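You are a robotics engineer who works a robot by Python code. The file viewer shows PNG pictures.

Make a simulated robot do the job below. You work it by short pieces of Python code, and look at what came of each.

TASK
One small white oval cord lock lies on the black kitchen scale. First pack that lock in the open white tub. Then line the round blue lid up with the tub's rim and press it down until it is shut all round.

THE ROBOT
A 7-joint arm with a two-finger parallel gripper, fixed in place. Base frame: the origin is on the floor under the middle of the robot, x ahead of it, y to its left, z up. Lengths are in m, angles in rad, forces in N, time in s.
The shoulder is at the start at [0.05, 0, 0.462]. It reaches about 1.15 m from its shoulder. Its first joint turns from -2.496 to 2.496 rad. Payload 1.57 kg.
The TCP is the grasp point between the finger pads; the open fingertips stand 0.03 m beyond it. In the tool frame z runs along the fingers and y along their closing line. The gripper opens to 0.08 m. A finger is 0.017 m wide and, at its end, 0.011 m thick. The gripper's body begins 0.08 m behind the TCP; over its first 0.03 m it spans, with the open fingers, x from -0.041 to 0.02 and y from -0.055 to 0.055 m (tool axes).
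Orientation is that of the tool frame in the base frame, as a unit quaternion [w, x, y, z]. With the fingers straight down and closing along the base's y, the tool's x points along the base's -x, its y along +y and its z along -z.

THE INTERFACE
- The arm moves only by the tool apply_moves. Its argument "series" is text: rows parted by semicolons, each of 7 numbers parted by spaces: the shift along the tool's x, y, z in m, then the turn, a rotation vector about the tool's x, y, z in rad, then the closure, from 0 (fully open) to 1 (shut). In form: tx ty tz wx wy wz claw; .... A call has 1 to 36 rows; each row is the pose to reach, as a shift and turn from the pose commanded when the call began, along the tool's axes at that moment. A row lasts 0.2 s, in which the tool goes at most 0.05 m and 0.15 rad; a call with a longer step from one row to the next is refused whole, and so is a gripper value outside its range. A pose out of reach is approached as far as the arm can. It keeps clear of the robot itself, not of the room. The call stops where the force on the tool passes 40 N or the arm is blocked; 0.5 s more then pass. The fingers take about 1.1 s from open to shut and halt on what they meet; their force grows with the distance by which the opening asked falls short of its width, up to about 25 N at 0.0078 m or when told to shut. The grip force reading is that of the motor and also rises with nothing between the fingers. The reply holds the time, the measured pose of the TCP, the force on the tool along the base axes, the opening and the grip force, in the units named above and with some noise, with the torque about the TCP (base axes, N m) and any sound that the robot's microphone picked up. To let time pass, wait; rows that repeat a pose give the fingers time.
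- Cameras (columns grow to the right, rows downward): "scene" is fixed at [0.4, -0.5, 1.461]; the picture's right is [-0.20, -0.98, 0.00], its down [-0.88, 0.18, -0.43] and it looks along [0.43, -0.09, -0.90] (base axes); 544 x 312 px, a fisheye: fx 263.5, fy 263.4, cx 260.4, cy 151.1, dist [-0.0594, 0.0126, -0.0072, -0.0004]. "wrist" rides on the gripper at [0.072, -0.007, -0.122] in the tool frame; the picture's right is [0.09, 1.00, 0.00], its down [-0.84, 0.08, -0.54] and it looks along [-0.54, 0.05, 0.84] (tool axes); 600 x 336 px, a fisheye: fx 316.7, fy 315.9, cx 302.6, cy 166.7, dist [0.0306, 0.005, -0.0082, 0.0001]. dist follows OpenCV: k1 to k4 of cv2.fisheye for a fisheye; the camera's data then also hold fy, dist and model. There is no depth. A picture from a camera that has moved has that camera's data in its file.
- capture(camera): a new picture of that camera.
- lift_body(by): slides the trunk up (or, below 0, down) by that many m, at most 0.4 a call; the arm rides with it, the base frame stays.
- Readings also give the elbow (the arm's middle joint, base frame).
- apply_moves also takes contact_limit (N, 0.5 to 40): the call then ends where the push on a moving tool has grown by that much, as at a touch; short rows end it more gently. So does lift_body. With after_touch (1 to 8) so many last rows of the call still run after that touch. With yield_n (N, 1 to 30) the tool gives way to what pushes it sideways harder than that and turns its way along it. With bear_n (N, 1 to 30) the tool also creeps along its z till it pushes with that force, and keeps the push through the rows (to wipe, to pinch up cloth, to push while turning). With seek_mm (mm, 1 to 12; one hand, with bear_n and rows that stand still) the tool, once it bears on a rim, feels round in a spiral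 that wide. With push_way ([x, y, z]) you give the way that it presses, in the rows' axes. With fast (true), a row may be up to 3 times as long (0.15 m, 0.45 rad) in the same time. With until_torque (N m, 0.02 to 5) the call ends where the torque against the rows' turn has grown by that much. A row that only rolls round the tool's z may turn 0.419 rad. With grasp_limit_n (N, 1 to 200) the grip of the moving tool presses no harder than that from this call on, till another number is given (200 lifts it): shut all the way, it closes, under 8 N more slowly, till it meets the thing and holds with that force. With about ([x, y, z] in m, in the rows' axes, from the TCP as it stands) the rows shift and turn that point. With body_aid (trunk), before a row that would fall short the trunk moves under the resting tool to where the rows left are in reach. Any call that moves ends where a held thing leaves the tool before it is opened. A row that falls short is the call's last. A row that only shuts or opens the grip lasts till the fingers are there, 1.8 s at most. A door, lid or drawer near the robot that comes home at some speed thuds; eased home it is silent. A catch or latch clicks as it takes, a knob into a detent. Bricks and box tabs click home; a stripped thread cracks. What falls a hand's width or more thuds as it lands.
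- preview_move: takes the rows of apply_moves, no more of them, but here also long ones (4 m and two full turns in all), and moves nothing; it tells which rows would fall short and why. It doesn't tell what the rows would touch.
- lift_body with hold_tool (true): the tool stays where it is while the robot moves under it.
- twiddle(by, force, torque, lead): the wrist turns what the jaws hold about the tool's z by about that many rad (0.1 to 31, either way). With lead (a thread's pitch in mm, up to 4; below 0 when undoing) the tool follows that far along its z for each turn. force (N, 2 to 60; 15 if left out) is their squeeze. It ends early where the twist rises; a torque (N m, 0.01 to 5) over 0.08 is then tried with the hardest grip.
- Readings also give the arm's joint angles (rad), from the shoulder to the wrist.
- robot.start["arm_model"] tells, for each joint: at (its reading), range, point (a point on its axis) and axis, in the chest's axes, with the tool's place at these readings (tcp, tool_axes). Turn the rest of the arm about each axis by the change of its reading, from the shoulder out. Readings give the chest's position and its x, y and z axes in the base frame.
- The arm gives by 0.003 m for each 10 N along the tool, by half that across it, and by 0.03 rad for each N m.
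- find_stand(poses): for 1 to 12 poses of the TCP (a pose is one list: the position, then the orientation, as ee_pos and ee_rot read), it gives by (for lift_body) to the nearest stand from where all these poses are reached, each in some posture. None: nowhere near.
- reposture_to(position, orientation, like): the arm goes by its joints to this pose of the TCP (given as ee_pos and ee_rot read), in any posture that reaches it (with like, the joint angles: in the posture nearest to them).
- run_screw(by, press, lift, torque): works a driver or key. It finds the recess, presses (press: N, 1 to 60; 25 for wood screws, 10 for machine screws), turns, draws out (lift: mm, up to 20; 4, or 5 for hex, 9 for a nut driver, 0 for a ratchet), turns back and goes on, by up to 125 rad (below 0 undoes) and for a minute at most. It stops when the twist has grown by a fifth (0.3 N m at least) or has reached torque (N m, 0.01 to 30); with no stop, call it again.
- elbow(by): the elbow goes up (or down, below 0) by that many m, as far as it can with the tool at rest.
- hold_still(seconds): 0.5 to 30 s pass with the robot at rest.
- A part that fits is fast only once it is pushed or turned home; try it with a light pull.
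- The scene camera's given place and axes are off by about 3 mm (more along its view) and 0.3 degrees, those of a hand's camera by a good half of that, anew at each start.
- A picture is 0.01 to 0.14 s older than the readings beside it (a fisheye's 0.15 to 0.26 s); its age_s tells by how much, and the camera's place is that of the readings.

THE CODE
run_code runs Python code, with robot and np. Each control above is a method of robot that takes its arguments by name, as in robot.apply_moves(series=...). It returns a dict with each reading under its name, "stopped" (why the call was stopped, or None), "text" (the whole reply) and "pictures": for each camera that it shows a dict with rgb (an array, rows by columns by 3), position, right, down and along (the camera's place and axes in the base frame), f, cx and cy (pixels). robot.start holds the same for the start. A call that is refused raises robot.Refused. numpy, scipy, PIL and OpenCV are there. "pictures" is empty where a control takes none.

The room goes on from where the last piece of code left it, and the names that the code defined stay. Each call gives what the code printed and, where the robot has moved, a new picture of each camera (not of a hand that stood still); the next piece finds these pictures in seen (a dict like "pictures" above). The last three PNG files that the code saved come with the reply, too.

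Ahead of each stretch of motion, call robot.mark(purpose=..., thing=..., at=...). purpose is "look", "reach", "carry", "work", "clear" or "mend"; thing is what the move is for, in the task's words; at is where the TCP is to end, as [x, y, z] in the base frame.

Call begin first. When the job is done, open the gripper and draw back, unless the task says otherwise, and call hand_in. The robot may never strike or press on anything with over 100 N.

Request:
begin()

```text
The code runs in /workdir/runs/start0.
t: 0.0
ee_pos: [0.3945, 0.0405, 0.7374]
ee_rot: [-0.001, 0.0, 1.0, -0.001]
force: [-0.1, 0.1, -0.3]
torque: [0.0, 0.03, -0.03]
finger_gap: 0.08
grip_force: 0.0
joint angles: [0.0, -0.031, -0.089, 0.417, 0.18, 0.522, -0.017]
elbow: [0.1616, 0.0433, 1.0501]
trunk travel left (down, up): [-0.182, 0.028]
chest position: [0.0007, 0.0001, 0.5454]
chest axes: [[1.0, 0.0, -0.0004], [0.0, 1.0, -0.0012], [0.0004, 0.0012, 1.0]]
at 0 s; pictures: scene, wrist
```

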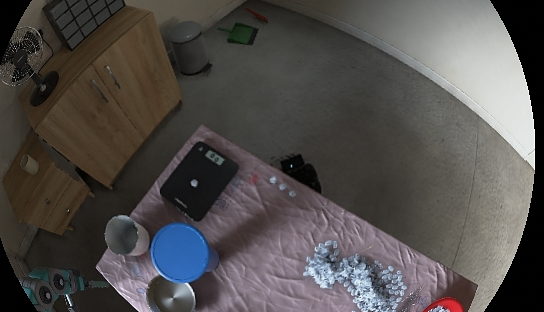

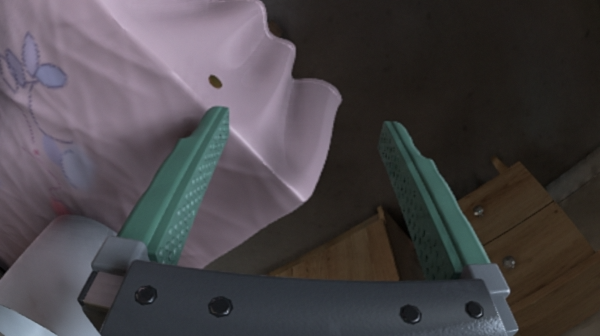

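```python
from PIL import Image
import cv2
s=robot.start
print({k:v for k,v in s.items() if k not in('pictures','text')})
for k,p in s['pictures'].items():
    print(k,{a:b for a,b in p.items() if a!='rgb'})
im=s['pictures']['scene']['rgb']
Image.fromarray(im).resize((1632,936),Image.LANCZOS).save('a.png')
Image.fromarray(im[120:312,80:280]).resize((1200,1152),Image.BICUBIC).save('b.png')
Image.fromarray(s['pictures']['wrist']['rgb']).resize((1200,672),Image.BICUBIC).save('c.png')
```

```text
{'stopped': None, 't': 0.0, 'ee_pos': [0.3945, 0.0405, 0.7374], 'ee_rot': [-0.001, 0.0, 1.0, -0.001], 'force': [-0.1, 0.1, -0.3], 'torque': [0.0, 0.03, -0.03], 'finger_gap': 0.08, 'grip_force': 0.0, 'joint angles': [0.0, -0.031, -0.089, 0.417, 0.18, 0.522, -0.017], 'elbow': [0.1616, 0.0433, 1.0501], 'trunk travel left (down, up)': [-0.182, 0.028], 'chest position': [0.0007, 0.0001, 0.5454], 'chest axes': [[1.0, 0.0, -0.0004], [0.0, 1.0, -0.0012], [0.0004, 0.0012, 1.0]], 'arm_model': {'at': [-0.00017, -0.03107, -0.08988, 0.41766, 0.17907, 0.52203, -0.01763], 'range': [[-2.46091, 2.46091], [-0.41888, 0.64577], [-0.62832, 0.62832], [-0.29671, 0.64577], [-2.86234, 2.86234], [-0.68068, 0.68068], [-3.00197, 3.00197]], 'point': [[0.0498, -0.0006, -0.0847], [0.043, -0.0008, 0.144], [0.0295, 0.0054, 0.2871], [0.1605, 0.0425, 0.5055], [0.2325, 0.0412, 0.5052], [0.3938, 0.0385, 0.4064], [0.3938, 0.0386, 0.3464]], 'axis': [[0.0004, 0.0012, -1.0], [-0.0007, 3.0, 0.0036], [1.9912, 0.0003, 0.1875], [0.066, 3.9365, -0.7068], [0.9998, -0.0176, -0.0045], [0.0528, 2.9995, 0.0041], [0.0003, 0.0014, -1.0]], 'slides': [False, False, False, False, False, False, False], 'tcp': [0.3938, 0.0388, 0.1914], 'tool_axes': [[-1.0, -0.0001, -0.0003], [-0.0001, 1.0, 0.0014], [0.0003, 0.0014, -1.0]]}}
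scene {'position': array([ 0.4  , -0.5  ,  1.461]), 'right': array([-0.2014, -0.9795,  0.    ]), 'down': array([-0.8823,  0.1815, -0.4343]), 'along': array([ 0.4254, -0.0875, -0.9008]), 'f': 263.5, 'cx': 260.4, 'cy': 151.1, 'fy': 263.4, 'dist': array([-0.0594,  0.0126, -0.0072, -0.0004]), 'model': 'fisheye', 'age_s': 0.236}
wrist {'position': array([0.3239, 0.0349, 0.8611]), 'right': array([-9.160e-02,  9.958e-01, -2.000e-04]), 'down': array([0.837 , 0.0772, 0.5417]), 'along': array([ 0.5394,  0.0495, -0.8406]), 'f': 316.7, 'cx': 302.6, 'cy': 166.7, 'fy': 315.9, 'dist': array([ 0.0306,  0.005 , -0.0082,  0.0001]), 'model': 'fisheye', 'age_s': 0.18}
at 0 s; pictures: a.png, b.png, c.png
```

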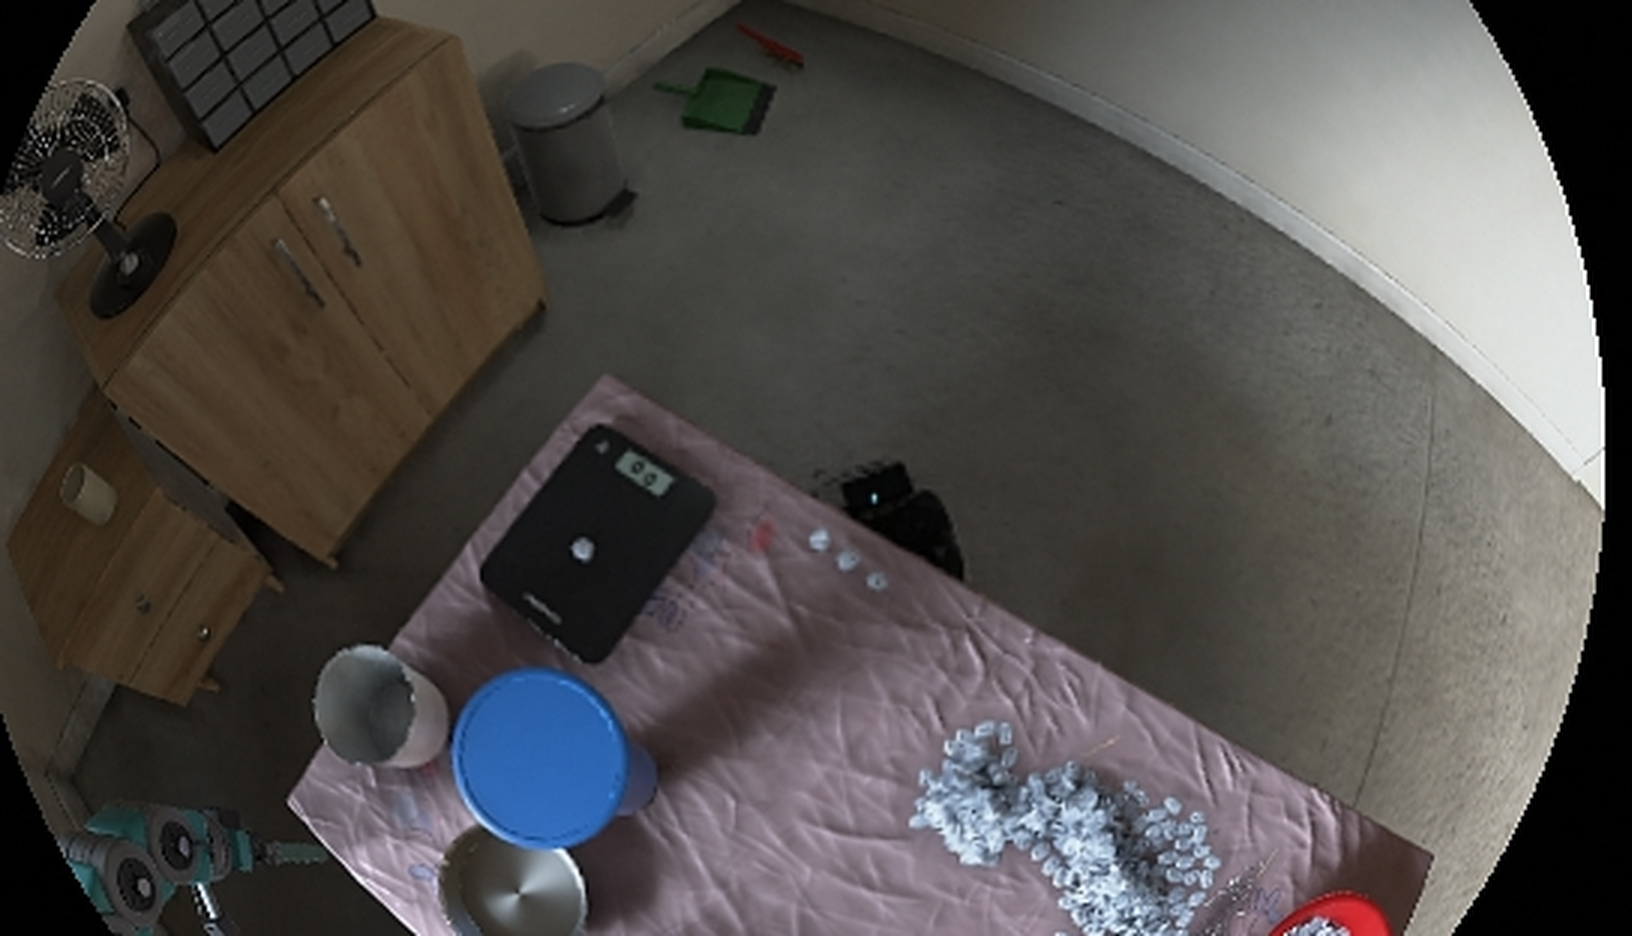

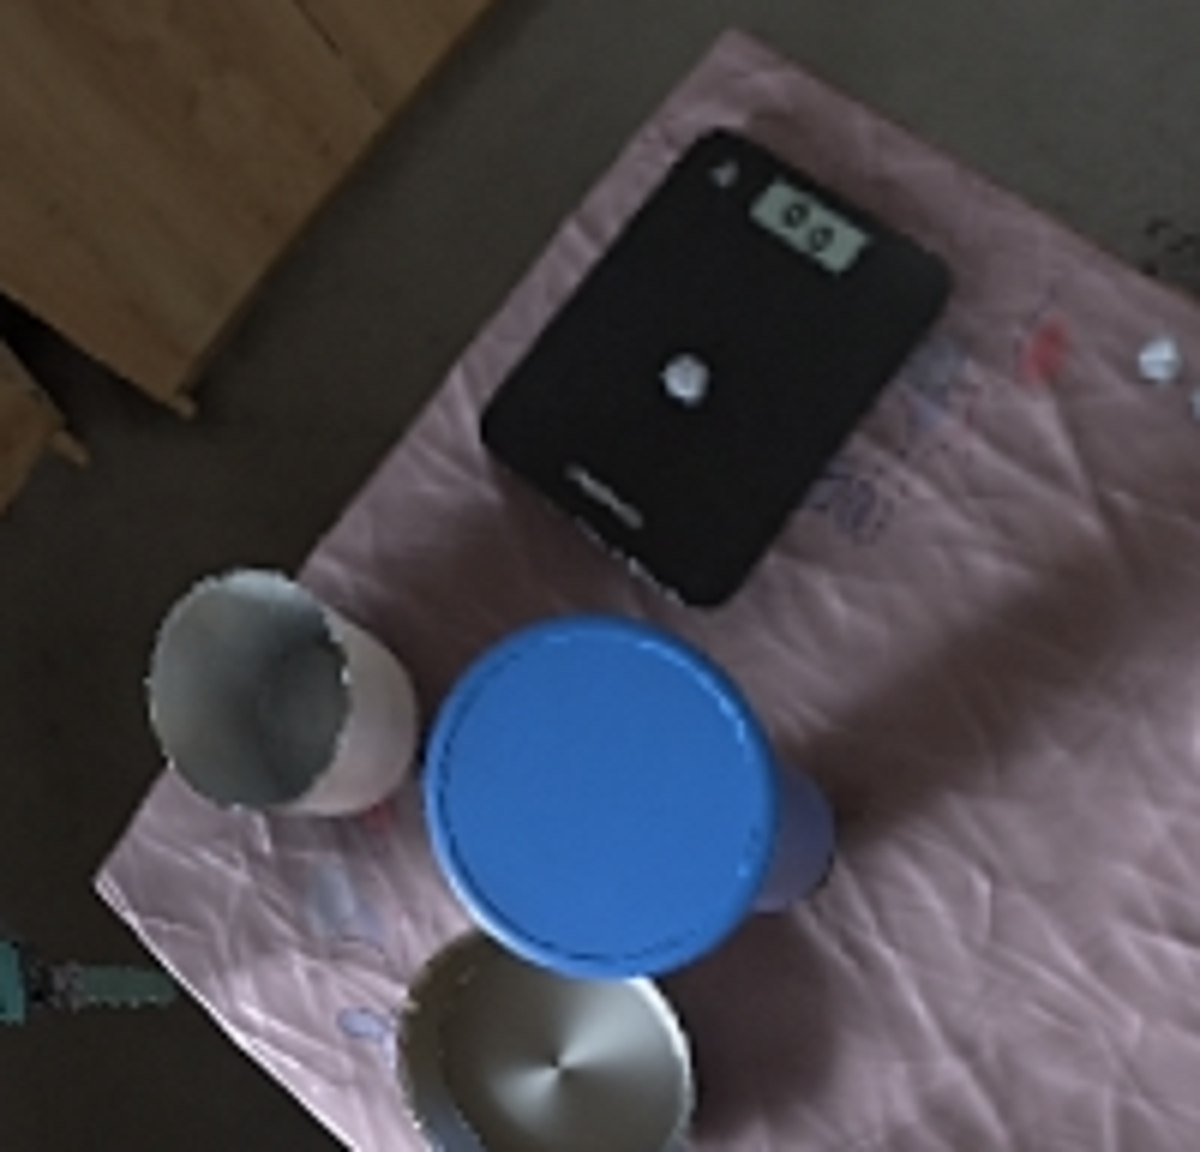

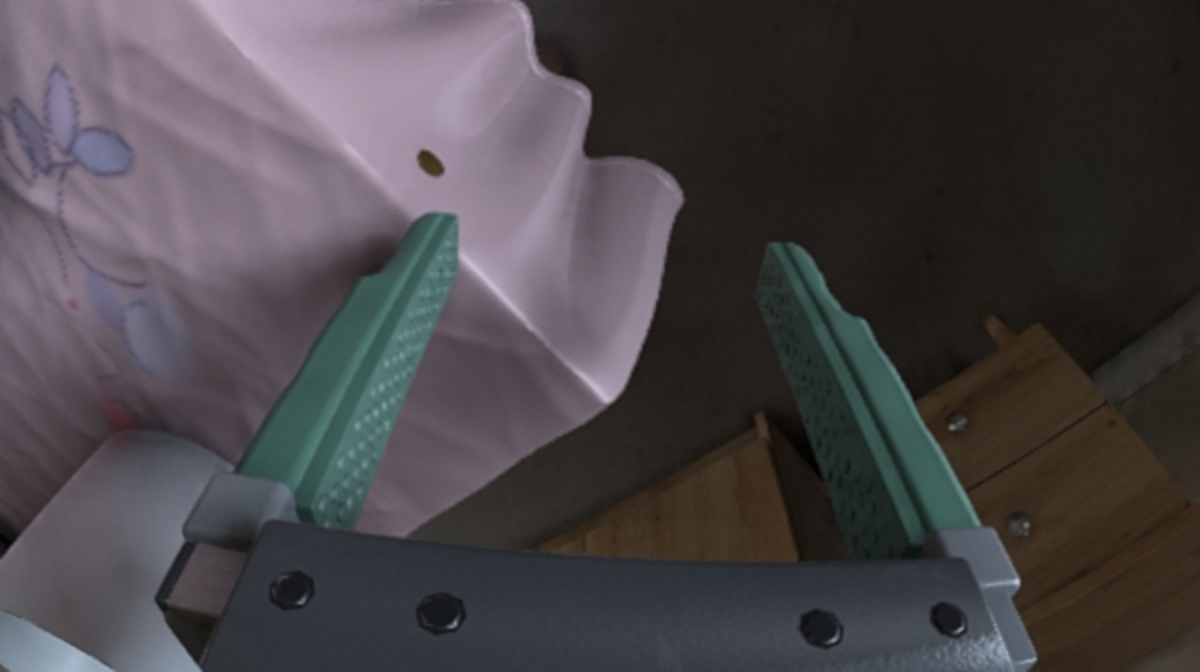

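```python
from scipy.spatial.transform import Rotation as Rot
from scipy.optimize import least_squares
np.set_printoptions(precision=4,suppress=True)
def KD(p): return np.array([[p['f'],0,p['cx']],[0,p['fy'],p['cy']],[0,0,1.]]),np.array(p['dist'],float)
def Rc(p): return np.array([p['right'],p['down'],p['along']]).T
def ray(p,uv):
    K,D=KD(p); uv=np.array(uv,float).reshape(-1,2)
    x=(uv[:,0]-K[0,2])/K[0,0]; y=(uv[:,1]-K[1,2])/K[1,1]
    td=np.hypot(x,y); t=td.copy()
    for i in range(30):
        f=t*(1+D[0]*t**2+D[1]*t**4+D[2]*t**6+D[3]*t**8)-td
        t-=f/(1+3*D[0]*t**2+5*D[1]*t**4+7*D[2]*t**6+9*D[3]*t**8)
    sc=np.sin(t)/np.maximum(td,1e-9)
    d=np.c_[x*sc,y*sc,np.cos(t)]@Rc(p).T
    return d.squeeze()
def proj(p,P):
    K,D=KD(p); c=(np.array(P,float).reshape(-1,3)-p['position'])@Rc(p)
    r=np.hypot(c[:,0],c[:,1]); t=np.arctan2(r,c[:,2])
    td=t*(1+D[0]*t**2+D[1]*t**4+D[2]*t**6+D[3]*t**8)
    s=td/np.maximum(r,1e-12)
    return np.c_[K[0,0]*c[:,0]*s+K[0,2],K[1,1]*c[:,1]*s+K[1,2]].squeeze()
def onz(p,uv,z):
    d=ray(p,uv).reshape(-1,3); return (p['position']+d*((z-p['position'][2])/d[:,2])[:,None]).squeeze()
def tri(obs):
    A=np.zeros((3,3));b=np.zeros(3)
    for p,uv in obs:
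        d=ray(p,uv);M=np.eye(3)-np.outer(d,d);A+=M;b+=M@p['position']
    X=np.linalg.solve(A,b)
    return X,[ (proj(p,X)-uv).round(1) for p,uv in obs]
S0=s['pictures']['scene'];W0=s['pictures']['wrist']
def b2(u,v): return (80+(u+.5)/6-.5,120+(v+.5)/6-.5)
print(tri([(S0,b2(97,883)),(W0,(304,201))]))
print(tri([(S0,b2(362,1022)),(W0,(51,75))]))
print(tri([(S0,b2(378,817)),(W0,(59,206))]))
print(tri([(S0,b2(333,897)),(W0,(76,167))]))
caps=[robot.capture(camera='scene')['pictures']['scene'] for i in range(12)]
avg=np.mean([c['rgb'].astype(float) for c in caps],0)
def crop(im,x0,y0,x1,y1,k,name,gamma=1.0):
    a=np.clip(im[y0:y1,x0:x1]/255.,0,1)**gamma
    a=cv2.resize(a,None,fx=k,fy=k,interpolation=cv2.INTER_CUBIC)
    Image.fromarray((np.clip(a,0,1)*255).astype(np.uint8)).save(name)
crop(avg,95,200,235,312,9,'a.png',0.7)
crop(avg,175,165,215,205,20,'b.png',0.8)
```

```text
(array([0.4529, 0.0472, 0.6999]), [array([-0.2, -0.1]), array([-0.7, -1.2])])
(array([ 0.3734, -0.1197,  0.6996]), [array([ 0., -0.]), array([ 0.1, -0.1])])
(array([ 0.4824, -0.1498,  0.7026]), [array([0.1, 0.1]), array([0.3, 0.5])])
(array([ 0.4413, -0.1158,  0.7022]), [array([0.1, 0.1]), array([0.3, 0.5])])
at 0 s; pictures: a.png, b.png
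```

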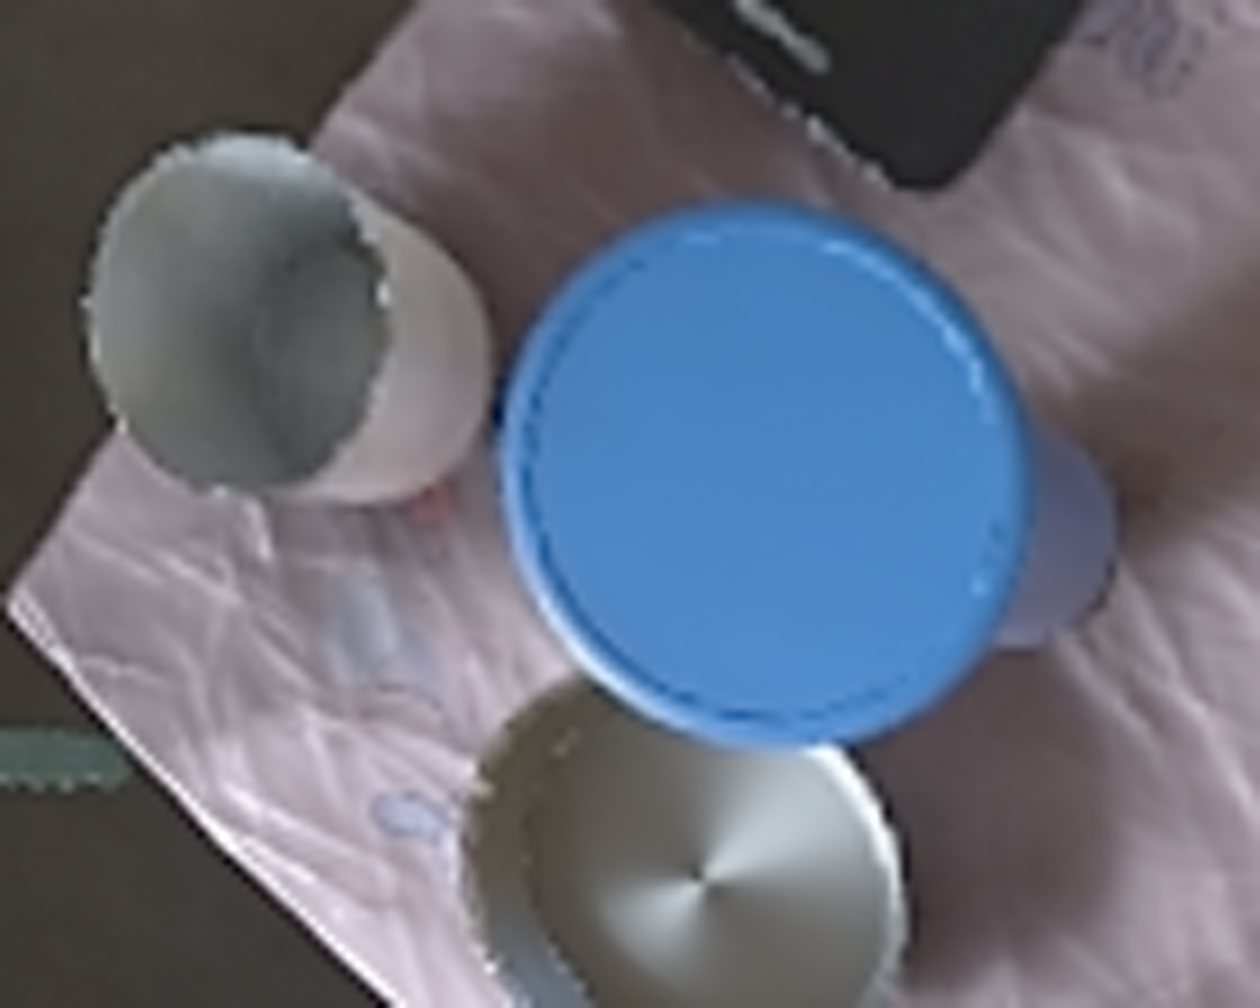

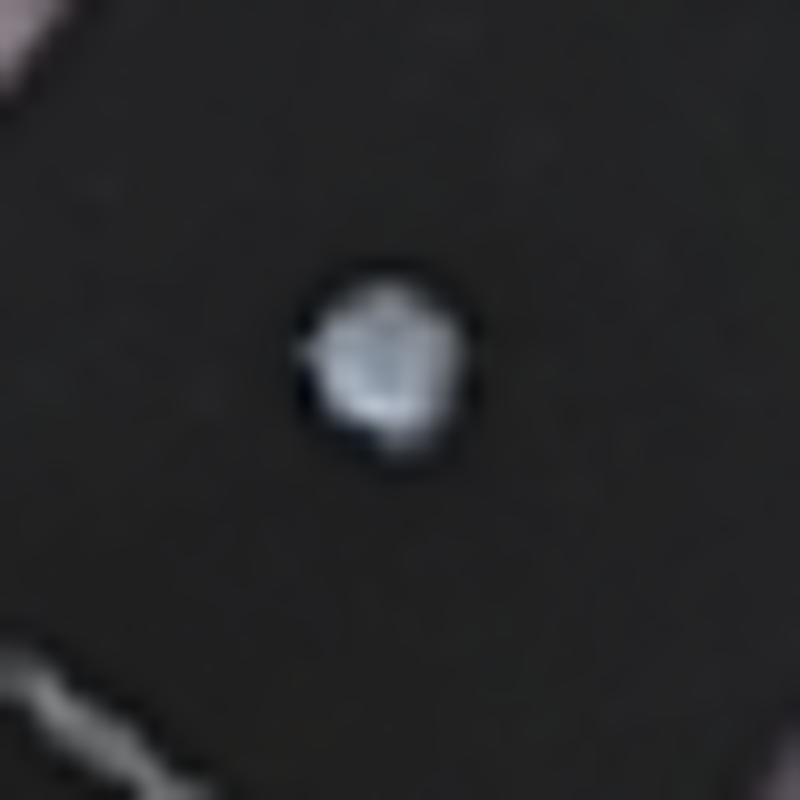

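```python
def a2(pts,x0=95,y0=200,k=9): return (np.array(pts,float)+.5)/k-.5+[x0,y0]
def circ(P):
    P=np.array(P)[:,:2];A=np.c_[2*P,np.ones(len(P))];c=np.linalg.lstsq(A,(P**2).sum(1),rcond=None)[0]
    r=np.sqrt(c[2]+c[0]**2+c[1]**2);return c[:2],round(r,4),round(np.std(np.linalg.norm(P-c[:2],axis=1)),4)
rim=a2([(240,132),(160,160),(105,230),(88,305),(100,385),(150,462),(220,493),(290,490),(350,440),(385,360),(388,290),(360,205),(310,150)])
bot=a2([(440,255),(478,305),(492,370),(478,435),(440,478),(390,500)])
print('bot',circ(onz(S0,bot,.701)))
for z in(.78,.8,.82,.84,.86): print(z,circ(onz(S0,rim,z)))
lid=a2([(750,200),(620,238),(530,340),(498,460),(525,590),(610,695),(770,750),(900,722),(995,625),(1033,490),(1000,350),(900,240)])
for z in(.8,.85,.88,.9,.92,.95,1.0): print('lid',z,circ(onz(S0,lid,z)))
sup=a2([(1050,428),(1095,465),(1117,525),(1105,585),(1065,630),(1020,648)])
print('sup',circ(onz(S0,sup,.701)))
pot=a2([(590,675),(500,740),(465,840),(480,940),(905,910),(890,830),(840,755)])
for z in(.72,.75,.78): print('pot',z,circ(onz(S0,pot,z)))
print('potc',onz(S0,a2([(702,882)]),.703))
for z in (.72,.73): print('lock',onz(S0,(193.8,182.7),z))
print(onz(S0,[b2(720,120),b2(965,270),b2(715,620),b2(470,435)],.72))
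```

```text
bot (array([ 0.5354, -0.1302]), np.float64(0.049), np.float64(0.0002))
0.78 (array([ 0.542 , -0.1176]), np.float64(0.0608), np.float64(0.0006))
0.8 (array([ 0.5379, -0.1289]), np.float64(0.059), np.float64(0.0006))
0.82 (array([ 0.5337, -0.1401]), np.float64(0.0572), np.float64(0.0006))
0.84 (array([ 0.5295, -0.1513]), np.float64(0.0554), np.float64(0.0006))
0.86 (array([ 0.5254, -0.1626]), np.float64(0.0537), np.float64(0.0006))
lid 0.8 (array([ 0.4722, -0.3004]), np.float64(0.0825), np.float64(0.0006))
lid 0.85 (array([ 0.4667, -0.3155]), np.float64(0.0763), np.float64(0.0005))
lid 0.88 (array([ 0.4635, -0.3246]), np.float64(0.0725), np.float64(0.0005))
lid 0.9 (array([ 0.4613, -0.3306]), np.float64(0.07), np.float64(0.0005))
lid 0.92 (array([ 0.4591, -0.3367]), np.float64(0.0675), np.float64(0.0005))
lid 0.95 (array([ 0.4558, -0.3457]), np.float64(0.0638), np.float64(0.0005))
lid 1.0 (array([ 0.4504, -0.3608]), np.float64(0.0576), np.float64(0.0004))
sup (array([ 0.4545, -0.349 ]), np.float64(0.0396), np.float64(0.0002))
pot 0.72 (array([ 0.344 , -0.2241]), np.float64(0.077), np.float64(0.0003))
pot 0.75 (array([ 0.3463, -0.2353]), np.float64(0.0739), np.float64(0.0003))
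pot 0.78 (array([ 0.3486, -0.2465]), np.float64(0.0708), np.float64(0.0003))
potc [ 0.3452 -0.2273  0.703 ]
lock [ 0.6862 -0.3522  0.72  ]
lock [ 0.6823 -0.3542  0.73  ]
[[ 0.8307 -0.3861  0.72  ]
 [ 0.7174 -0.5029  0.72  ]
 [ 0.56   -0.351   0.72  ]
 [ 0.6756 -0.2316  0.72  ]]
at 0 s; pictures: none, as the robot has not moved
```

```python
from scipy.interpolate import PchipInterpolator, CubicSpline
def q2R(q): return Rot.from_quat([q[1],q[2],q[3],q[0]])
def R2q(R): q=R.as_quat(); return [float(q[3]),float(q[0]),float(q[1]),float(q[2])]
RD=Rot.from_matrix(np.diag([-1.,1,-1]))
def down(yaw,pitch=0): return Rot.from_euler('z',yaw,degrees=True)*Rot.from_euler('y',-pitch,degrees=True)*RD
st=dict(p=np.array(s['ee_pos']),R=q2R(s['ee_rot']),g=0.0,last=s)
def mkrows(wps,v=0.04,w=0.12,nmin=2):
    P=[st['p']]+[np.array(a[0],float) for a in wps]; Rs=[st['R']]+[a[1] for a in wps]; G=[st['g']]+[a[2] for a in wps]
    X=np.array([np.r_[st['R'].inv().apply(p-st['p']),(st['R'].inv()*R).as_rotvec(),g] for p,R,g in zip(P,Rs,G)])
    d=[max(np.linalg.norm(P[i+1]-P[i])/v,(Rs[i].inv()*Rs[i+1]).magnitude()/w,1e-3) for i in range(len(wps))]
    t=np.r_[0,np.cumsum(d)]; f=PchipInterpolator(t,X)
    n=max(nmin,int(np.ceil(t[-1]))+1)
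    while True:
        sp=np.ones(n)
        if n>=4: sp[0]=sp[-1]=.45
        if n>=8: sp[0]=sp[-1]=.3; sp[1]=sp[-2]=.75
        rows=f(np.minimum(np.cumsum(sp)/sp.sum(),1)*t[-1]); A=np.vstack([X[0],rows])
        rr=Rot.from_rotvec(A[:,3:6])
        if np.linalg.norm(np.diff(A[:,:3],axis=0),axis=1).max()<.049 and (rr[:-1].inv()*rr[1:]).magnitude().max()<.147 and np.linalg.norm(np.diff(A[:,3:6],axis=0),axis=1).max()<.149: break
        n+=1
    rows[:,6]=np.clip(rows[:,6],0,1)
    return rows
def txt(rows): return '; '.join(' '.join('%.5f'%x for x in r) for r in rows)
def show(r):
    print({k:r[k] for k in r if k not in('pictures','text','chest axes','arm_model')})
def go(wps,v=0.04,w=0.12,nmin=2,hold=0,**kw):
    rows=mkrows(wps,v,w,nmin)
    if hold: rows=np.vstack([rows]+[rows[-1]]*hold)
    r=robot.apply_moves(series=txt(rows),**kw)
    st['last']=r; st['g']=wps[-1][2]
    if r['stopped'] or 'bear_n' in kw or 'yield_n' in kw or np.linalg.norm(np.array(r['ee_pos'])-wps[-1][0])>.008:
        st['p']=np.array(r['ee_pos']);st['R']=q2R(r['ee_rot'])
    else: st['p']=np.array(wps[-1][0],float);st['R']=wps[-1][1]
    print(len(rows),'rows');print(r['text']); return r
def prev(wps,**k):
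    rows=mkrows(wps,**k)
    if len(rows)>36: rows=rows[np.linspace(0,len(rows)-1,36).astype(int)]
    r=robot.preview_move(series=txt(rows)); print(len(rows),r['text']); return r
AM=s['arm_model']
def fk(q,chest=np.array(s['chest position'])):
    T=np.eye(4);pts=[]
    for i in range(7):
        p=np.array(AM['point'][i]);pts.append(T[:3,:3]@p+T[:3,3])
        R=Rot.from_rotvec(np.array(AM['axis'][i])*(q[i]-AM['at'][i])).as_matrix()
        M=np.eye(4);M[:3,:3]=R;M[:3,3]=p-R@p;T=T@M
    pts.append(T[:3,:3]@AM['tcp']+T[:3,3])
    return np.array(pts)+chest,Rot.from_matrix(T[:3,:3]@np.array(AM['tool_axes']).T)
def ik(p,R,q0):
    lo,hi=np.array(AM['range']).T; gn=np.linalg.norm(AM['axis'],axis=1)
    def f(q):
        P,Rq=fk(q); return np.r_[(P[-1]-p)*10,(Rq*R.inv()).as_rotvec()*2,.01*(q-q0)*gn]
    r=least_squares(f,np.clip(q0,lo+1e-3,hi-1e-3),bounds=(lo,hi)); return r.x,np.linalg.norm(r.fun[:6])
q,e=ik(np.array([.685,-.353,.755]),down(-29),np.array(AM['at']));print(q,e);print(fk(q)[0])
prev([([.41,.02,.86],down(-5),.1),([.50,-.11,.92],down(-18),.3),([.67,-.345,.83],down(-29),.45),([.685,-.353,.755],down(-29),.45)]);
```

```text
[ 0.5496  0.2598 -0.0182  0.0019  0.0307  0.6603  0.0043] 1.0185789060274224
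[[ 0.0505 -0.0005  0.4607]
 [ 0.0447  0.0028  0.6894]
 [ 0.1341 -0.0446  0.7917]
 [ 0.3545 -0.1707  0.8338]
 [ 0.3993 -0.1952  0.8846]
 [ 0.5605 -0.2836  0.9291]
 [ 0.5796 -0.2943  0.8732]
 [ 0.6288 -0.3218  0.7289]]
19 would fall short: row 5, 6, 7, 8, 9, 10, 11, 12, 13, 14, 15, 16, 17, 18, 19 (row 5: joint 6 at its end (1 is at the shoulder); short by 0.022 m and 0.035 rad; no clear posture reaches the last pose from here; it does with the tool turned by [0.14, -0.506, 0.0] rad about the base axes; with body_aid the robot looks for a place from which the rows are in reach)
at 0 s; pictures: scene, wrist
```

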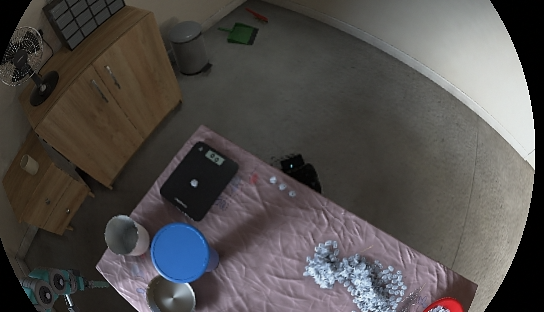

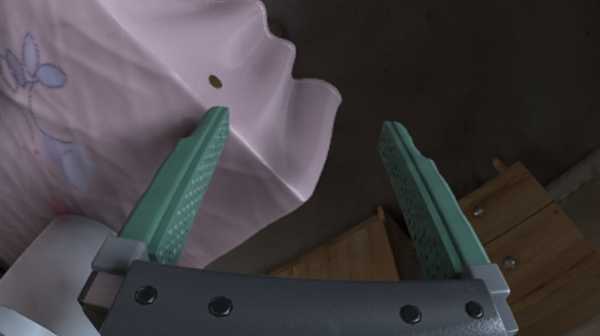

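```python
def fs(p,R):
    r=robot.find_stand(poses=[[float(x) for x in p]+R2q(R)]); return r
r=fs([.685,-.353,.755],down(-29,30)); print(r['text'],[k for k in r])
for nm,p,yaw in [('lock',[.672,-.346,.75],-29),('lock+',[.64,-.33,.83],-29),('tub',[.53,-.13,.80],-15),('tub+',[.53,-.13,.85],-15),('tub++',[.52,-.12,.90],-15)]:
    print(nm,[(pt,fs(p,down(yaw,pt)).get('by')) for pt in (0,10,15,20,25,30,35,40,50,70,90)])
```

```text
by: 0.0 ['stopped', 'text', 'by', 'pictures']
lock [(0, None), (10, None), (15, 0.0), (20, 0.0), (25, 0.0), (30, 0.0), (35, 0.0), (40, 0.0), (50, 0.0), (70, 0.0), (90, 0.0)]
lock+ [(0, None), (10, None), (15, None), (20, 0.0), (25, 0.0), (30, 0.0), (35, 0.0), (40, 0.0), (50, 0.0), (70, 0.0), (90, 0.0)]
tub [(0, 0.0), (10, 0.0), (15, 0.0), (20, 0.0), (25, 0.0), (30, 0.0), (35, 0.0), (40, 0.0), (50, 0.0), (70, 0.0), (90, -0.1)]
tub+ [(0, None), (10, 0.0), (15, 0.0), (20, 0.0), (25, 0.0), (30, 0.0), (35, 0.0), (40, 0.0), (50, 0.0), (70, 0.0), (90, -0.1)]
tub++ [(0, None), (10, None), (15, 0.0), (20, 0.0), (25, 0.0), (30, 0.0), (35, 0.0), (40, 0.0), (50, 0.0), (70, 0.0), (90, 0.0)]
at 0 s; pictures: scene, wrist
```

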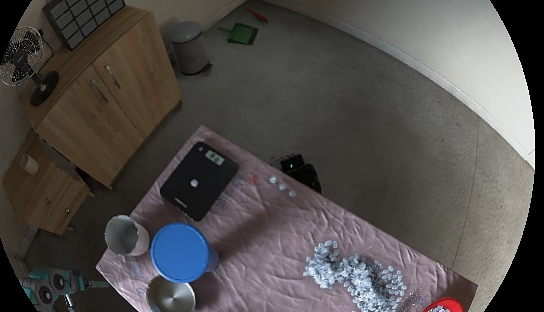

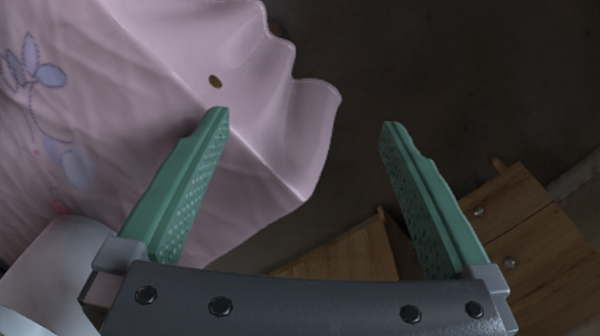

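```python
def fk(q,chest=None):
    if chest is None: chest=np.array(st['last']['chest position'])
    p=chest+np.array([.0498,0,0]);R=Rot.from_euler('z',-q[0]).as_matrix();pts=[p.copy()]
    seq=[('y',1,.072)]*3+[('x',2,.072)]*2+[('y',3,.072)]*4+[('z',4,.063)]+[('y',5,.072)]*2+[('y',5,.06),('z',6,.155)]
    for ax,i,L in seq:
        c,sn=np.cos(q[i]),np.sin(q[i])
        M={'x':[[1,0,0],[0,c,-sn],[0,sn,c]],'y':[[c,0,sn],[0,1,0],[-sn,0,c]],'z':[[c,-sn,0],[sn,c,0],[0,0,1]]}[ax]
        R=R@np.array(M);p=p+R[:,2]*L;pts.append(p.copy())
    return np.array(pts),Rot.from_matrix(R)
P,R=fk(AM['at']);print(P-s['chest position']);print(R.as_matrix())
im=cv2.resize(np.clip(avg/255,0,1)[240:312,10:130]**.6,None,fx=10,fy=10,interpolation=cv2.INTER_CUBIC);im=(np.clip(im,0,1)*255).astype(np.uint8)
for u in proj(S0,P): cv2.circle(im,tuple(int(x) for x in (u-[10,240]+.5)*10),4,(255,0,0),-1)
Image.fromarray(im).save('a.png')
LID=np.array([.4545,-.349,.96]);TUB=np.array([.537,-.130,.803])
def clear(q):
    P=fk(q)[0];X=np.vstack([np.linspace(P[i],P[i+1],8) for i in range(len(P)-1)])
    def cyl(c,r,z0,z1):
        dr=np.maximum(np.linalg.norm(X[:,:2]-c[:2],axis=1)-r,0);dz=np.maximum(np.maximum(z0-X[:,2],X[:,2]-z1),0);return np.hypot(dr,dz).min().round(3)
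    return float(cyl(LID,.064,.94,.965)),float(cyl(LID,.04,.7,.95)),float(cyl(TUB,.06,.7,.803))
def lean(az,pt,roll=0): return down(az,pt)*Rot.from_euler('z',roll,degrees=True)
q0=np.array(AM['at'])
for az,pt in [(-29,25),(-50,25),(-60,30),(-70,30),(-70,35),(-80,35),(-80,40),(-60,40)]:
    R=down(az,pt)
    for up in (0,.08):
        p=np.array([.685,-.353,.728+up])-R.apply([0,0,.03])
        q,e=ik(p,R,q0);print(az,pt,up,q,round(e,3),clear(q))
```

```text
[[ 0.0498  0.      0.    ]
 [ 0.0476 -0.      0.072 ]
 [ 0.0431 -0.      0.1438]
 [ 0.0364 -0.      0.2155]
 [ 0.0297  0.0065  0.2869]
 [ 0.0231  0.0193  0.3574]
 [ 0.0462  0.0311  0.4246]
 [ 0.0949  0.0397  0.4769]
 [ 0.1609  0.0438  0.5053]
 [ 0.2329  0.0425  0.505 ]
 [ 0.2959  0.0414  0.5047]
 [ 0.3581  0.0403  0.4684]
 [ 0.394   0.0397  0.406 ]
 [ 0.394   0.0397  0.346 ]
 [ 0.3939  0.0397  0.191 ]]
[[-1.      0.     -0.0003]
 [ 0.      1.      0.0001]
 [ 0.0003  0.0001 -1.    ]]
-29 25 0 [ 0.48    0.2326  0.0163  0.1406 -0.025   0.4815 -0.0026] 0.0 (0.057, 0.085, 0.165)
-29 25 0.08 [ 0.505   0.325   0.0016 -0.0768 -0.0011  0.6782 -0.0027] 0.007 (0.075, 0.103, 0.147)
-50 25 0 [ 0.4354  0.2473 -0.0082  0.1191 -0.1732  0.509   0.4235] 0.0 (0.095, 0.123, 0.157)
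-50 25 0.08 [ 0.4366  0.3282 -0.0136 -0.0776 -0.1977  0.6807  0.332 ] 0.055 (0.108, 0.135, 0.129)
-60 30 0 [ 0.4275  0.2325 -0.0398  0.1513 -0.2632  0.475   0.6672] 0.0 (0.121, 0.147, 0.143)
-60 30 0.08 [ 0.377   0.2989 -0.0154 -0.0191 -0.325   0.6297  0.5275] 0.001 (0.135, 0.16, 0.145)
-70 30 0 [ 0.3811  0.2593 -0.0342  0.112  -0.3527  0.524   0.8349] 0.0 (0.14, 0.166, 0.145)
-70 30 0.08 [ 0.3604  0.3388 -0.0317 -0.0797 -0.4295  0.6807  0.6413] 0.065 (0.147, 0.171, 0.106)
-70 35 0 [ 0.4125  0.234  -0.072   0.16   -0.3705  0.4717  0.9107] 0.0 (0.153, 0.175, 0.131)
-70 35 0.08 [ 0.3288  0.2861 -0.026   0.0167 -0.4603  0.6004  0.7363] 0.001 (0.151, 0.175, 0.15)
-80 35 0 [ 0.3435  0.2713 -0.0501  0.1065 -0.4787  0.5374  1.0443] 0.0 (0.169, 0.186, 0.139)
-80 35 0.08 [ 0.3104  0.3474 -0.0422 -0.0767 -0.586   0.6765  0.7922] 0.071 (0.162, 0.182, 0.093)
-80 40 0 [ 0.3724  0.2519 -0.0883  0.147  -0.5055  0.4978  1.1273] 0.0 (0.185, 0.186, 0.125)
-80 40 0.08 [ 0.2774  0.3096 -0.0368 -0.0031 -0.6234  0.62    0.8885] 0.001 (0.169, 0.186, 0.124)
-60 40 0 [ 0.5143  0.185  -0.1333  0.2366 -0.2503  0.3656  0.7929] 0.0 (0.136, 0.158, 0.111)
-60 40 0.08 [ 0.422   0.2064 -0.0642  0.1473 -0.3441  0.4639  0.6965] 0.0 (0.134, 0.158, 0.163)
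at 0 s; pictures: a.png
```

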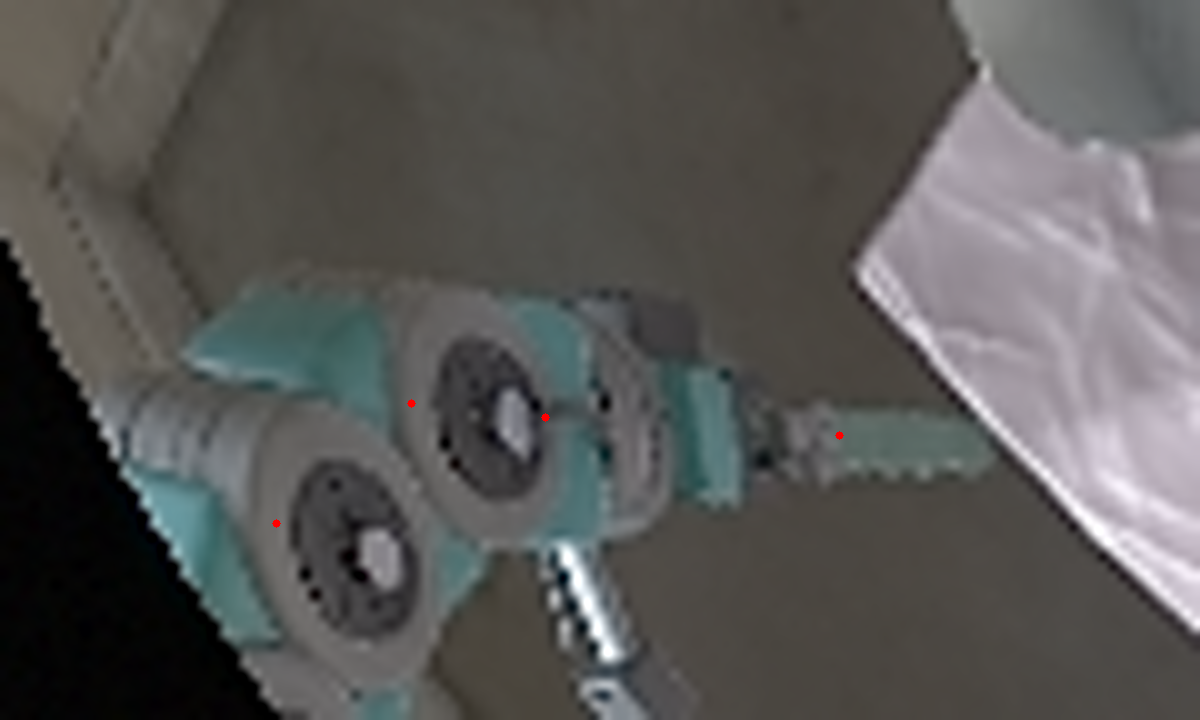

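```python
R0=q2R(s['ee_rot']); CT=R0.inv().apply(W0['position']-s['ee_pos']); CR=R0.inv().as_matrix()@Rc(W0)
def wcam(p,R):
    c=dict(W0);c['position']=np.array(p)+R.apply(CT);M=R.as_matrix()@CR;c['right'],c['down'],c['along']=M.T;return c
for p,R in [([.50,-.09,.90],down(-60,35)),([.50,-.10,.89],down(-60,30)),([.47,-.06,.88],down(-50,30)),([.47,-.06,.88],down(-45,25))]:
    c=wcam(p,R);print(c['position'],proj(c,[LID,TUB,[.685,-.353,.73]]).round().tolist())
wp=[([.405,.025,.82],down(-18,12),.15),([.47,-.06,.88],down(-50,30),.35),([.58,-.21,.87],down(-60,32),.45),([.655,-.305,.80],down(-60,30),.45),([.677,-.34,.755],down(-60,30),.45)]
prev(wp);
def sim(wps,**k):
    q=np.array(st['last']['joint angles'])
    for r in mkrows(wps,**k):
        p=st['p']+st['R'].apply(r[:3]);R=st['R']*Rot.from_rotvec(r[3:6]);q,e=ik(p,R,q);print(p.round(3),q.round(2),round(e,3),clear(q),'cam',(p+R.apply(CT)).round(3))
sim(wp)
```

```text
[0.4305 0.0187 0.9606] [[128.0, 269.0], [319.0, 65.0], [310.0, 140.0]]
[0.4334 0.0037 0.9616] [[123.0, 294.0], [325.0, 79.0], [312.0, 163.0]]
[0.3864 0.0306 0.9516] [[102.0, 299.0], [304.0, 129.0], [275.0, 179.0]]
[0.3835 0.0182 0.962 ] [[75.0, 308.0], [293.0, 141.0], [254.0, 197.0]]
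20 every row is in reach
[0.395 0.04  0.747] [ 0.   -0.04 -0.09  0.41  0.18  0.53  0.01] 0.0 (0.331, 0.354, 0.162) cam [0.321 0.037 0.869]
[0.396 0.038 0.77 ] [ 0.02 -0.04 -0.1   0.4   0.19  0.53  0.07] 0.0 (0.331, 0.351, 0.159) cam [0.316 0.041 0.888]
[0.4   0.032 0.797] [ 0.05 -0.05 -0.11  0.38  0.2   0.54  0.16] 0.0 (0.329, 0.345, 0.153) cam [0.313 0.045 0.91 ]
[0.405 0.026 0.818] [ 0.08 -0.06 -0.12  0.37  0.2   0.54  0.24] 0.0 (0.324, 0.338, 0.145) cam [0.313 0.048 0.925]
[0.411 0.017 0.835] [ 0.11 -0.06 -0.14  0.36  0.21  0.54  0.32] 0.0 (0.316, 0.328, 0.137) cam [0.316 0.052 0.935]
[0.421 0.004 0.851] [ 0.15 -0.07 -0.17  0.35  0.2   0.53  0.41] 0.0 (0.303, 0.314, 0.126) cam [0.325 0.054 0.943]
[ 0.433 -0.012  0.864] [ 0.19 -0.06 -0.19  0.34  0.19  0.53  0.5 ] 0.0 (0.284, 0.297, 0.114) cam [0.339 0.053 0.948]
[ 0.448 -0.031  0.874] [ 0.23 -0.05 -0.21  0.33  0.17  0.52  0.58] 0.0 (0.262, 0.278, 0.102) cam [0.357 0.048 0.951]
[ 0.464 -0.051  0.879] [ 0.28 -0.04 -0.22  0.32  0.15  0.52  0.64] 0.0 (0.241, 0.258, 0.09) cam [0.378 0.037 0.952]
[ 0.481 -0.075  0.88 ] [ 0.33 -0.02 -0.22  0.3   0.13  0.52  0.67] 0.0 (0.22, 0.236, 0.079) cam [0.4   0.019 0.951]
[ 0.503 -0.105  0.879] [ 0.38 -0.   -0.21  0.29  0.1   0.52  0.69] 0.0 (0.194, 0.208, 0.076) cam [ 0.427 -0.007  0.948]
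[ 0.529 -0.14   0.877] [ 0.44  0.03 -0.21  0.26  0.07  0.52  0.71] 0.0 (0.17, 0.181, 0.074) cam [ 0.456 -0.038  0.945]
[ 0.555 -0.176  0.874] [ 0.49  0.06 -0.2   0.23  0.03  0.52  0.72] 0.0 (0.149, 0.16, 0.071) cam [ 0.486 -0.071  0.941]
[ 0.579 -0.209  0.87 ] [ 0.52  0.1  -0.18  0.2  -0.    0.53  0.71] 0.0 (0.136, 0.148, 0.073) cam [ 0.511 -0.103  0.937]
[ 0.602 -0.238  0.86 ] [ 0.55  0.13 -0.17  0.18 -0.03  0.53  0.7 ] 0.0 (0.13, 0.145, 0.087) cam [ 0.534 -0.132  0.928]
[ 0.625 -0.265  0.839] [ 0.57  0.16 -0.16  0.16 -0.05  0.53  0.68] 0.0 (0.13, 0.149, 0.105) cam [ 0.558 -0.161  0.909]
[ 0.645 -0.292  0.813] [ 0.58  0.19 -0.15  0.14 -0.07  0.52  0.67] 0.0 (0.132, 0.154, 0.122) cam [ 0.579 -0.188  0.885]
[ 0.663 -0.316  0.787] [ 0.6   0.21 -0.15  0.14 -0.08  0.51  0.67] 0.0 (0.133, 0.157, 0.135) cam [ 0.596 -0.213  0.859]
[ 0.673 -0.333  0.765] [ 0.61  0.23 -0.15  0.14 -0.09  0.49  0.67] 0.0 (0.125, 0.152, 0.141) cam [ 0.607 -0.23   0.836]
[ 0.677 -0.34   0.755] [ 0.62  0.23 -0.15  0.14 -0.09  0.48  0.66] 0.0 (0.12, 0.147, 0.143) cam [ 0.61  -0.236  0.827]
at 0 s; pictures: scene, wrist
```

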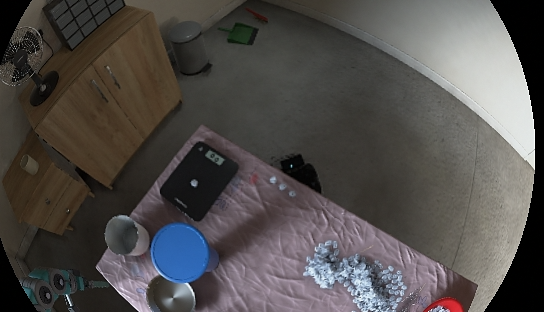

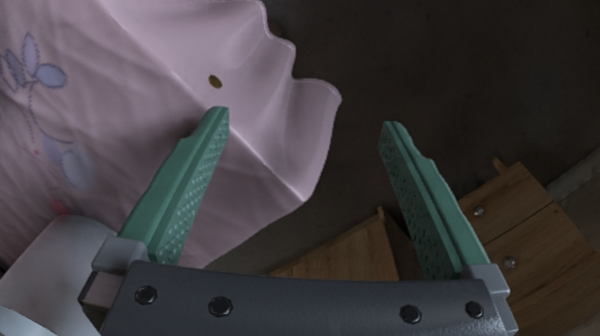

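```python
robot.mark(purpose='reach',thing='small white oval cord lock',at=[.677,-.34,.755])
r=go([([.405,.025,.82],down(-22,14),.2),([.495,-.09,.895],down(-62,38),.45)])
W1=robot.capture(camera='wrist')['pictures']['wrist'];S1=robot.capture(camera='scene')['pictures']['scene']
print(clear(r['joint angles']))
crop(W1['rgb'],0,0,600,336,3,'a.png',.8)
```

```text
12 rows
t: 4.0
ee_pos: [0.4954, -0.0903, 0.8953]
ee_rot: [0.279, 0.487, 0.811, -0.168]
force: [-0.6, 0.4, -0.3]
torque: [0.01, -0.01, -0.03]
finger_gap: 0.0437
grip_force: 0.0
joint angles: [0.188, 0.0, -0.197, 0.295, -0.14, 0.52, 0.951]
elbow: [0.1854, 0.0849, 1.0621]
joints allow a turn about the tool's z of: [2.967, -4.363]
trunk travel left (down, up): [-0.182, 0.028]
chest position: [-0.0004, 0.0008, 0.547]
chest axes: [[1.0, 0.0, -0.0007], [0.0, 1.0, -0.0013], [0.0007, 0.0013, 1.0]]
(0.202, 0.221, 0.093)
at 4 s; pictures: scene, wrist, a.png
```

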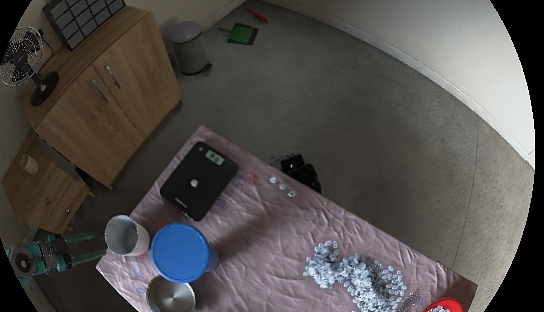

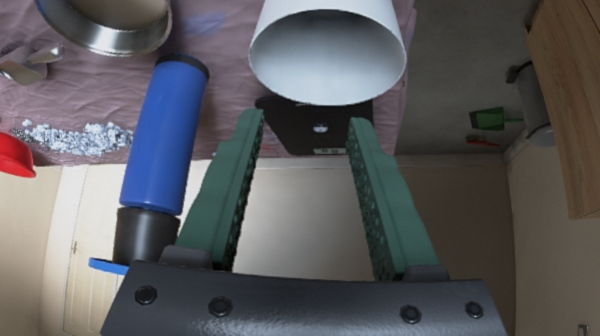

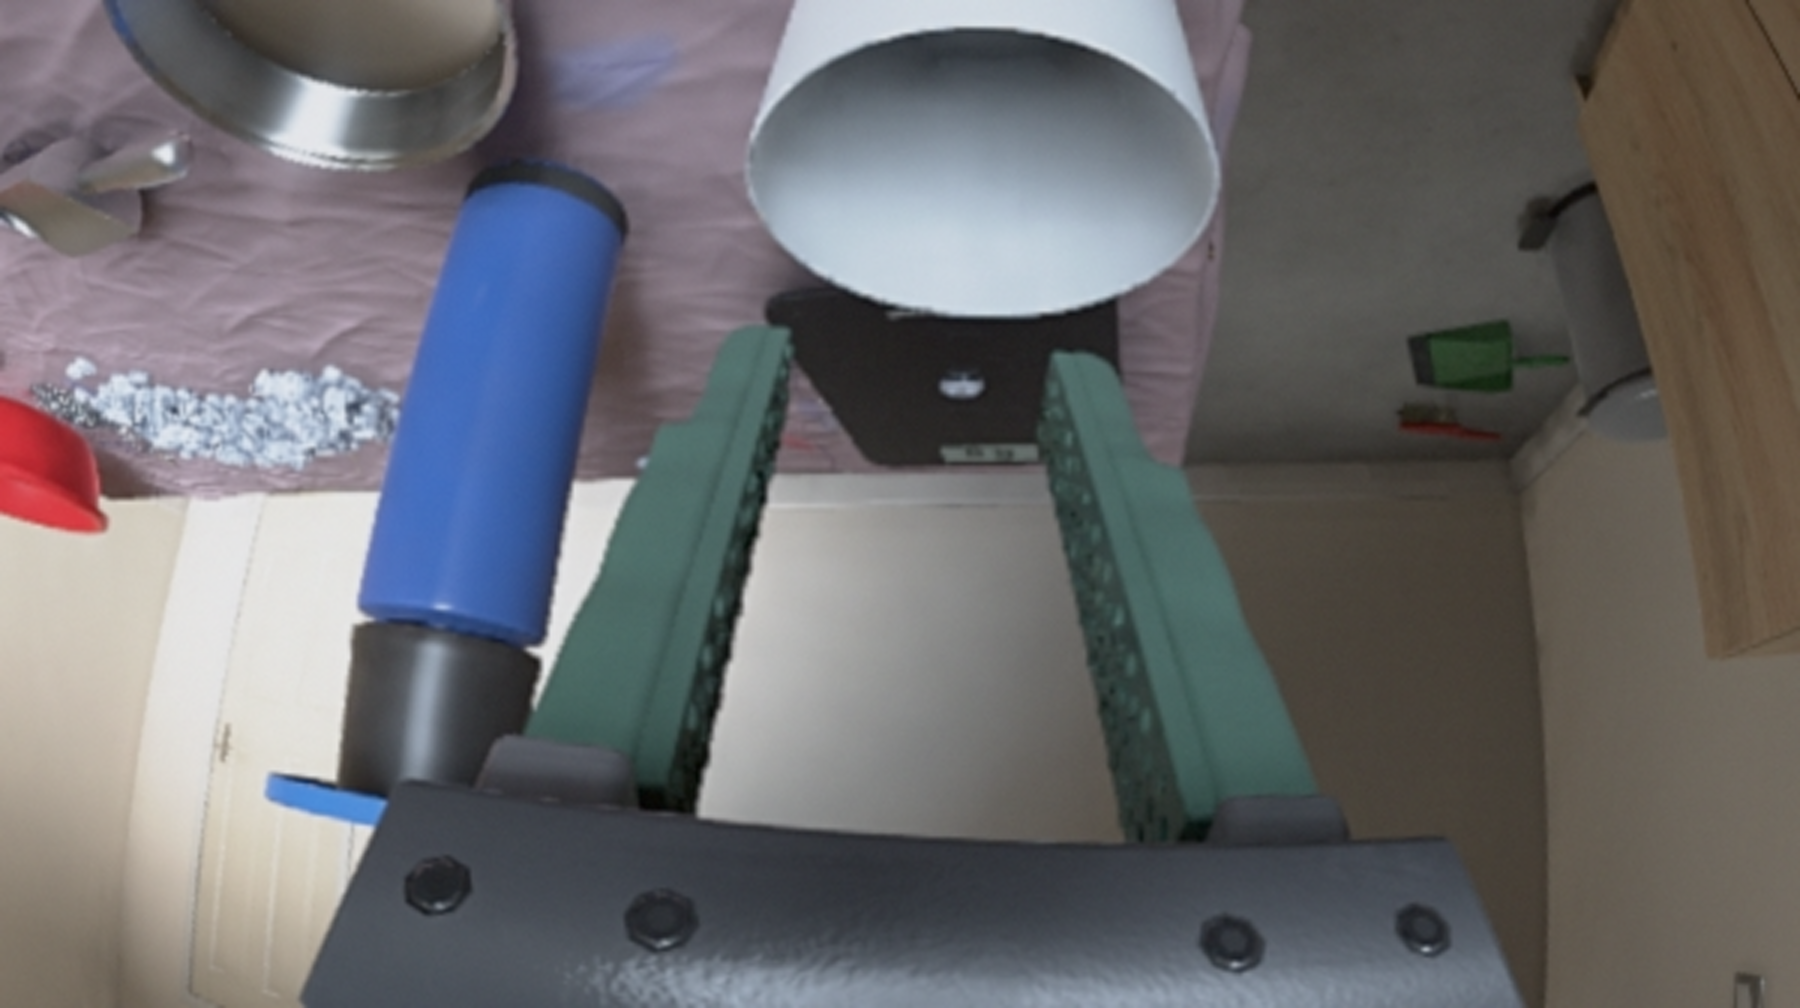

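```python
def capavg(cam,n=8):
    cs=[robot.capture(camera=cam)['pictures'][cam] for i in range(n)]
    c=dict(cs[-1]);c['rgb']=np.mean([a['rgb'].astype(float) for a in cs],0)
    for k in('position','right','down','along'): c[k]=np.mean([a[k] for a in cs],0)
    return c
W1=capavg('wrist');S0=dict(S0);S0['rgb']=avg
w3=lambda p:a2(p,0,0,3)
rimw=w3([(749,175),(770,115),(830,62),(900,36),(980,27),(1060,36),(1130,62),(1195,120),(1219,180),(1195,245),(1130,290),(1060,312),(980,319),(900,308),(830,281),(772,232)])
for z in(.795,.80,.805,.81): print(z,circ(onz(W1,rimw,z)),circ(onz(S0,rim,z)))
print(tri([(S0,(193.8,182.7)),(W1,w3([962,384]))]))
crop(W1['rgb'],70,190,200,290,10,'a.png')
crop(W1['rgb'],295,108,345,148,20,'b.png')
```

```text
0.795 (array([ 0.5428, -0.1392]), np.float64(0.0604), np.float64(0.0004)) (array([ 0.5389, -0.1261]), np.float64(0.0595), np.float64(0.0006))
0.8 (array([ 0.5391, -0.1338]), np.float64(0.0584), np.float64(0.0003)) (array([ 0.5379, -0.1289]), np.float64(0.059), np.float64(0.0006))
0.805 (array([ 0.5353, -0.1285]), np.float64(0.0564), np.float64(0.0003)) (array([ 0.5368, -0.1317]), np.float64(0.0586), np.float64(0.0006))
0.81 (array([ 0.5315, -0.1232]), np.float64(0.0545), np.float64(0.0003)) (array([ 0.5358, -0.1345]), np.float64(0.0581), np.float64(0.0006))
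(array([ 0.6846, -0.3529,  0.7216]), [array([0.2, 0.3]), array([0.6, 0.3])])
at 4 s; pictures: a.png, b.png
```

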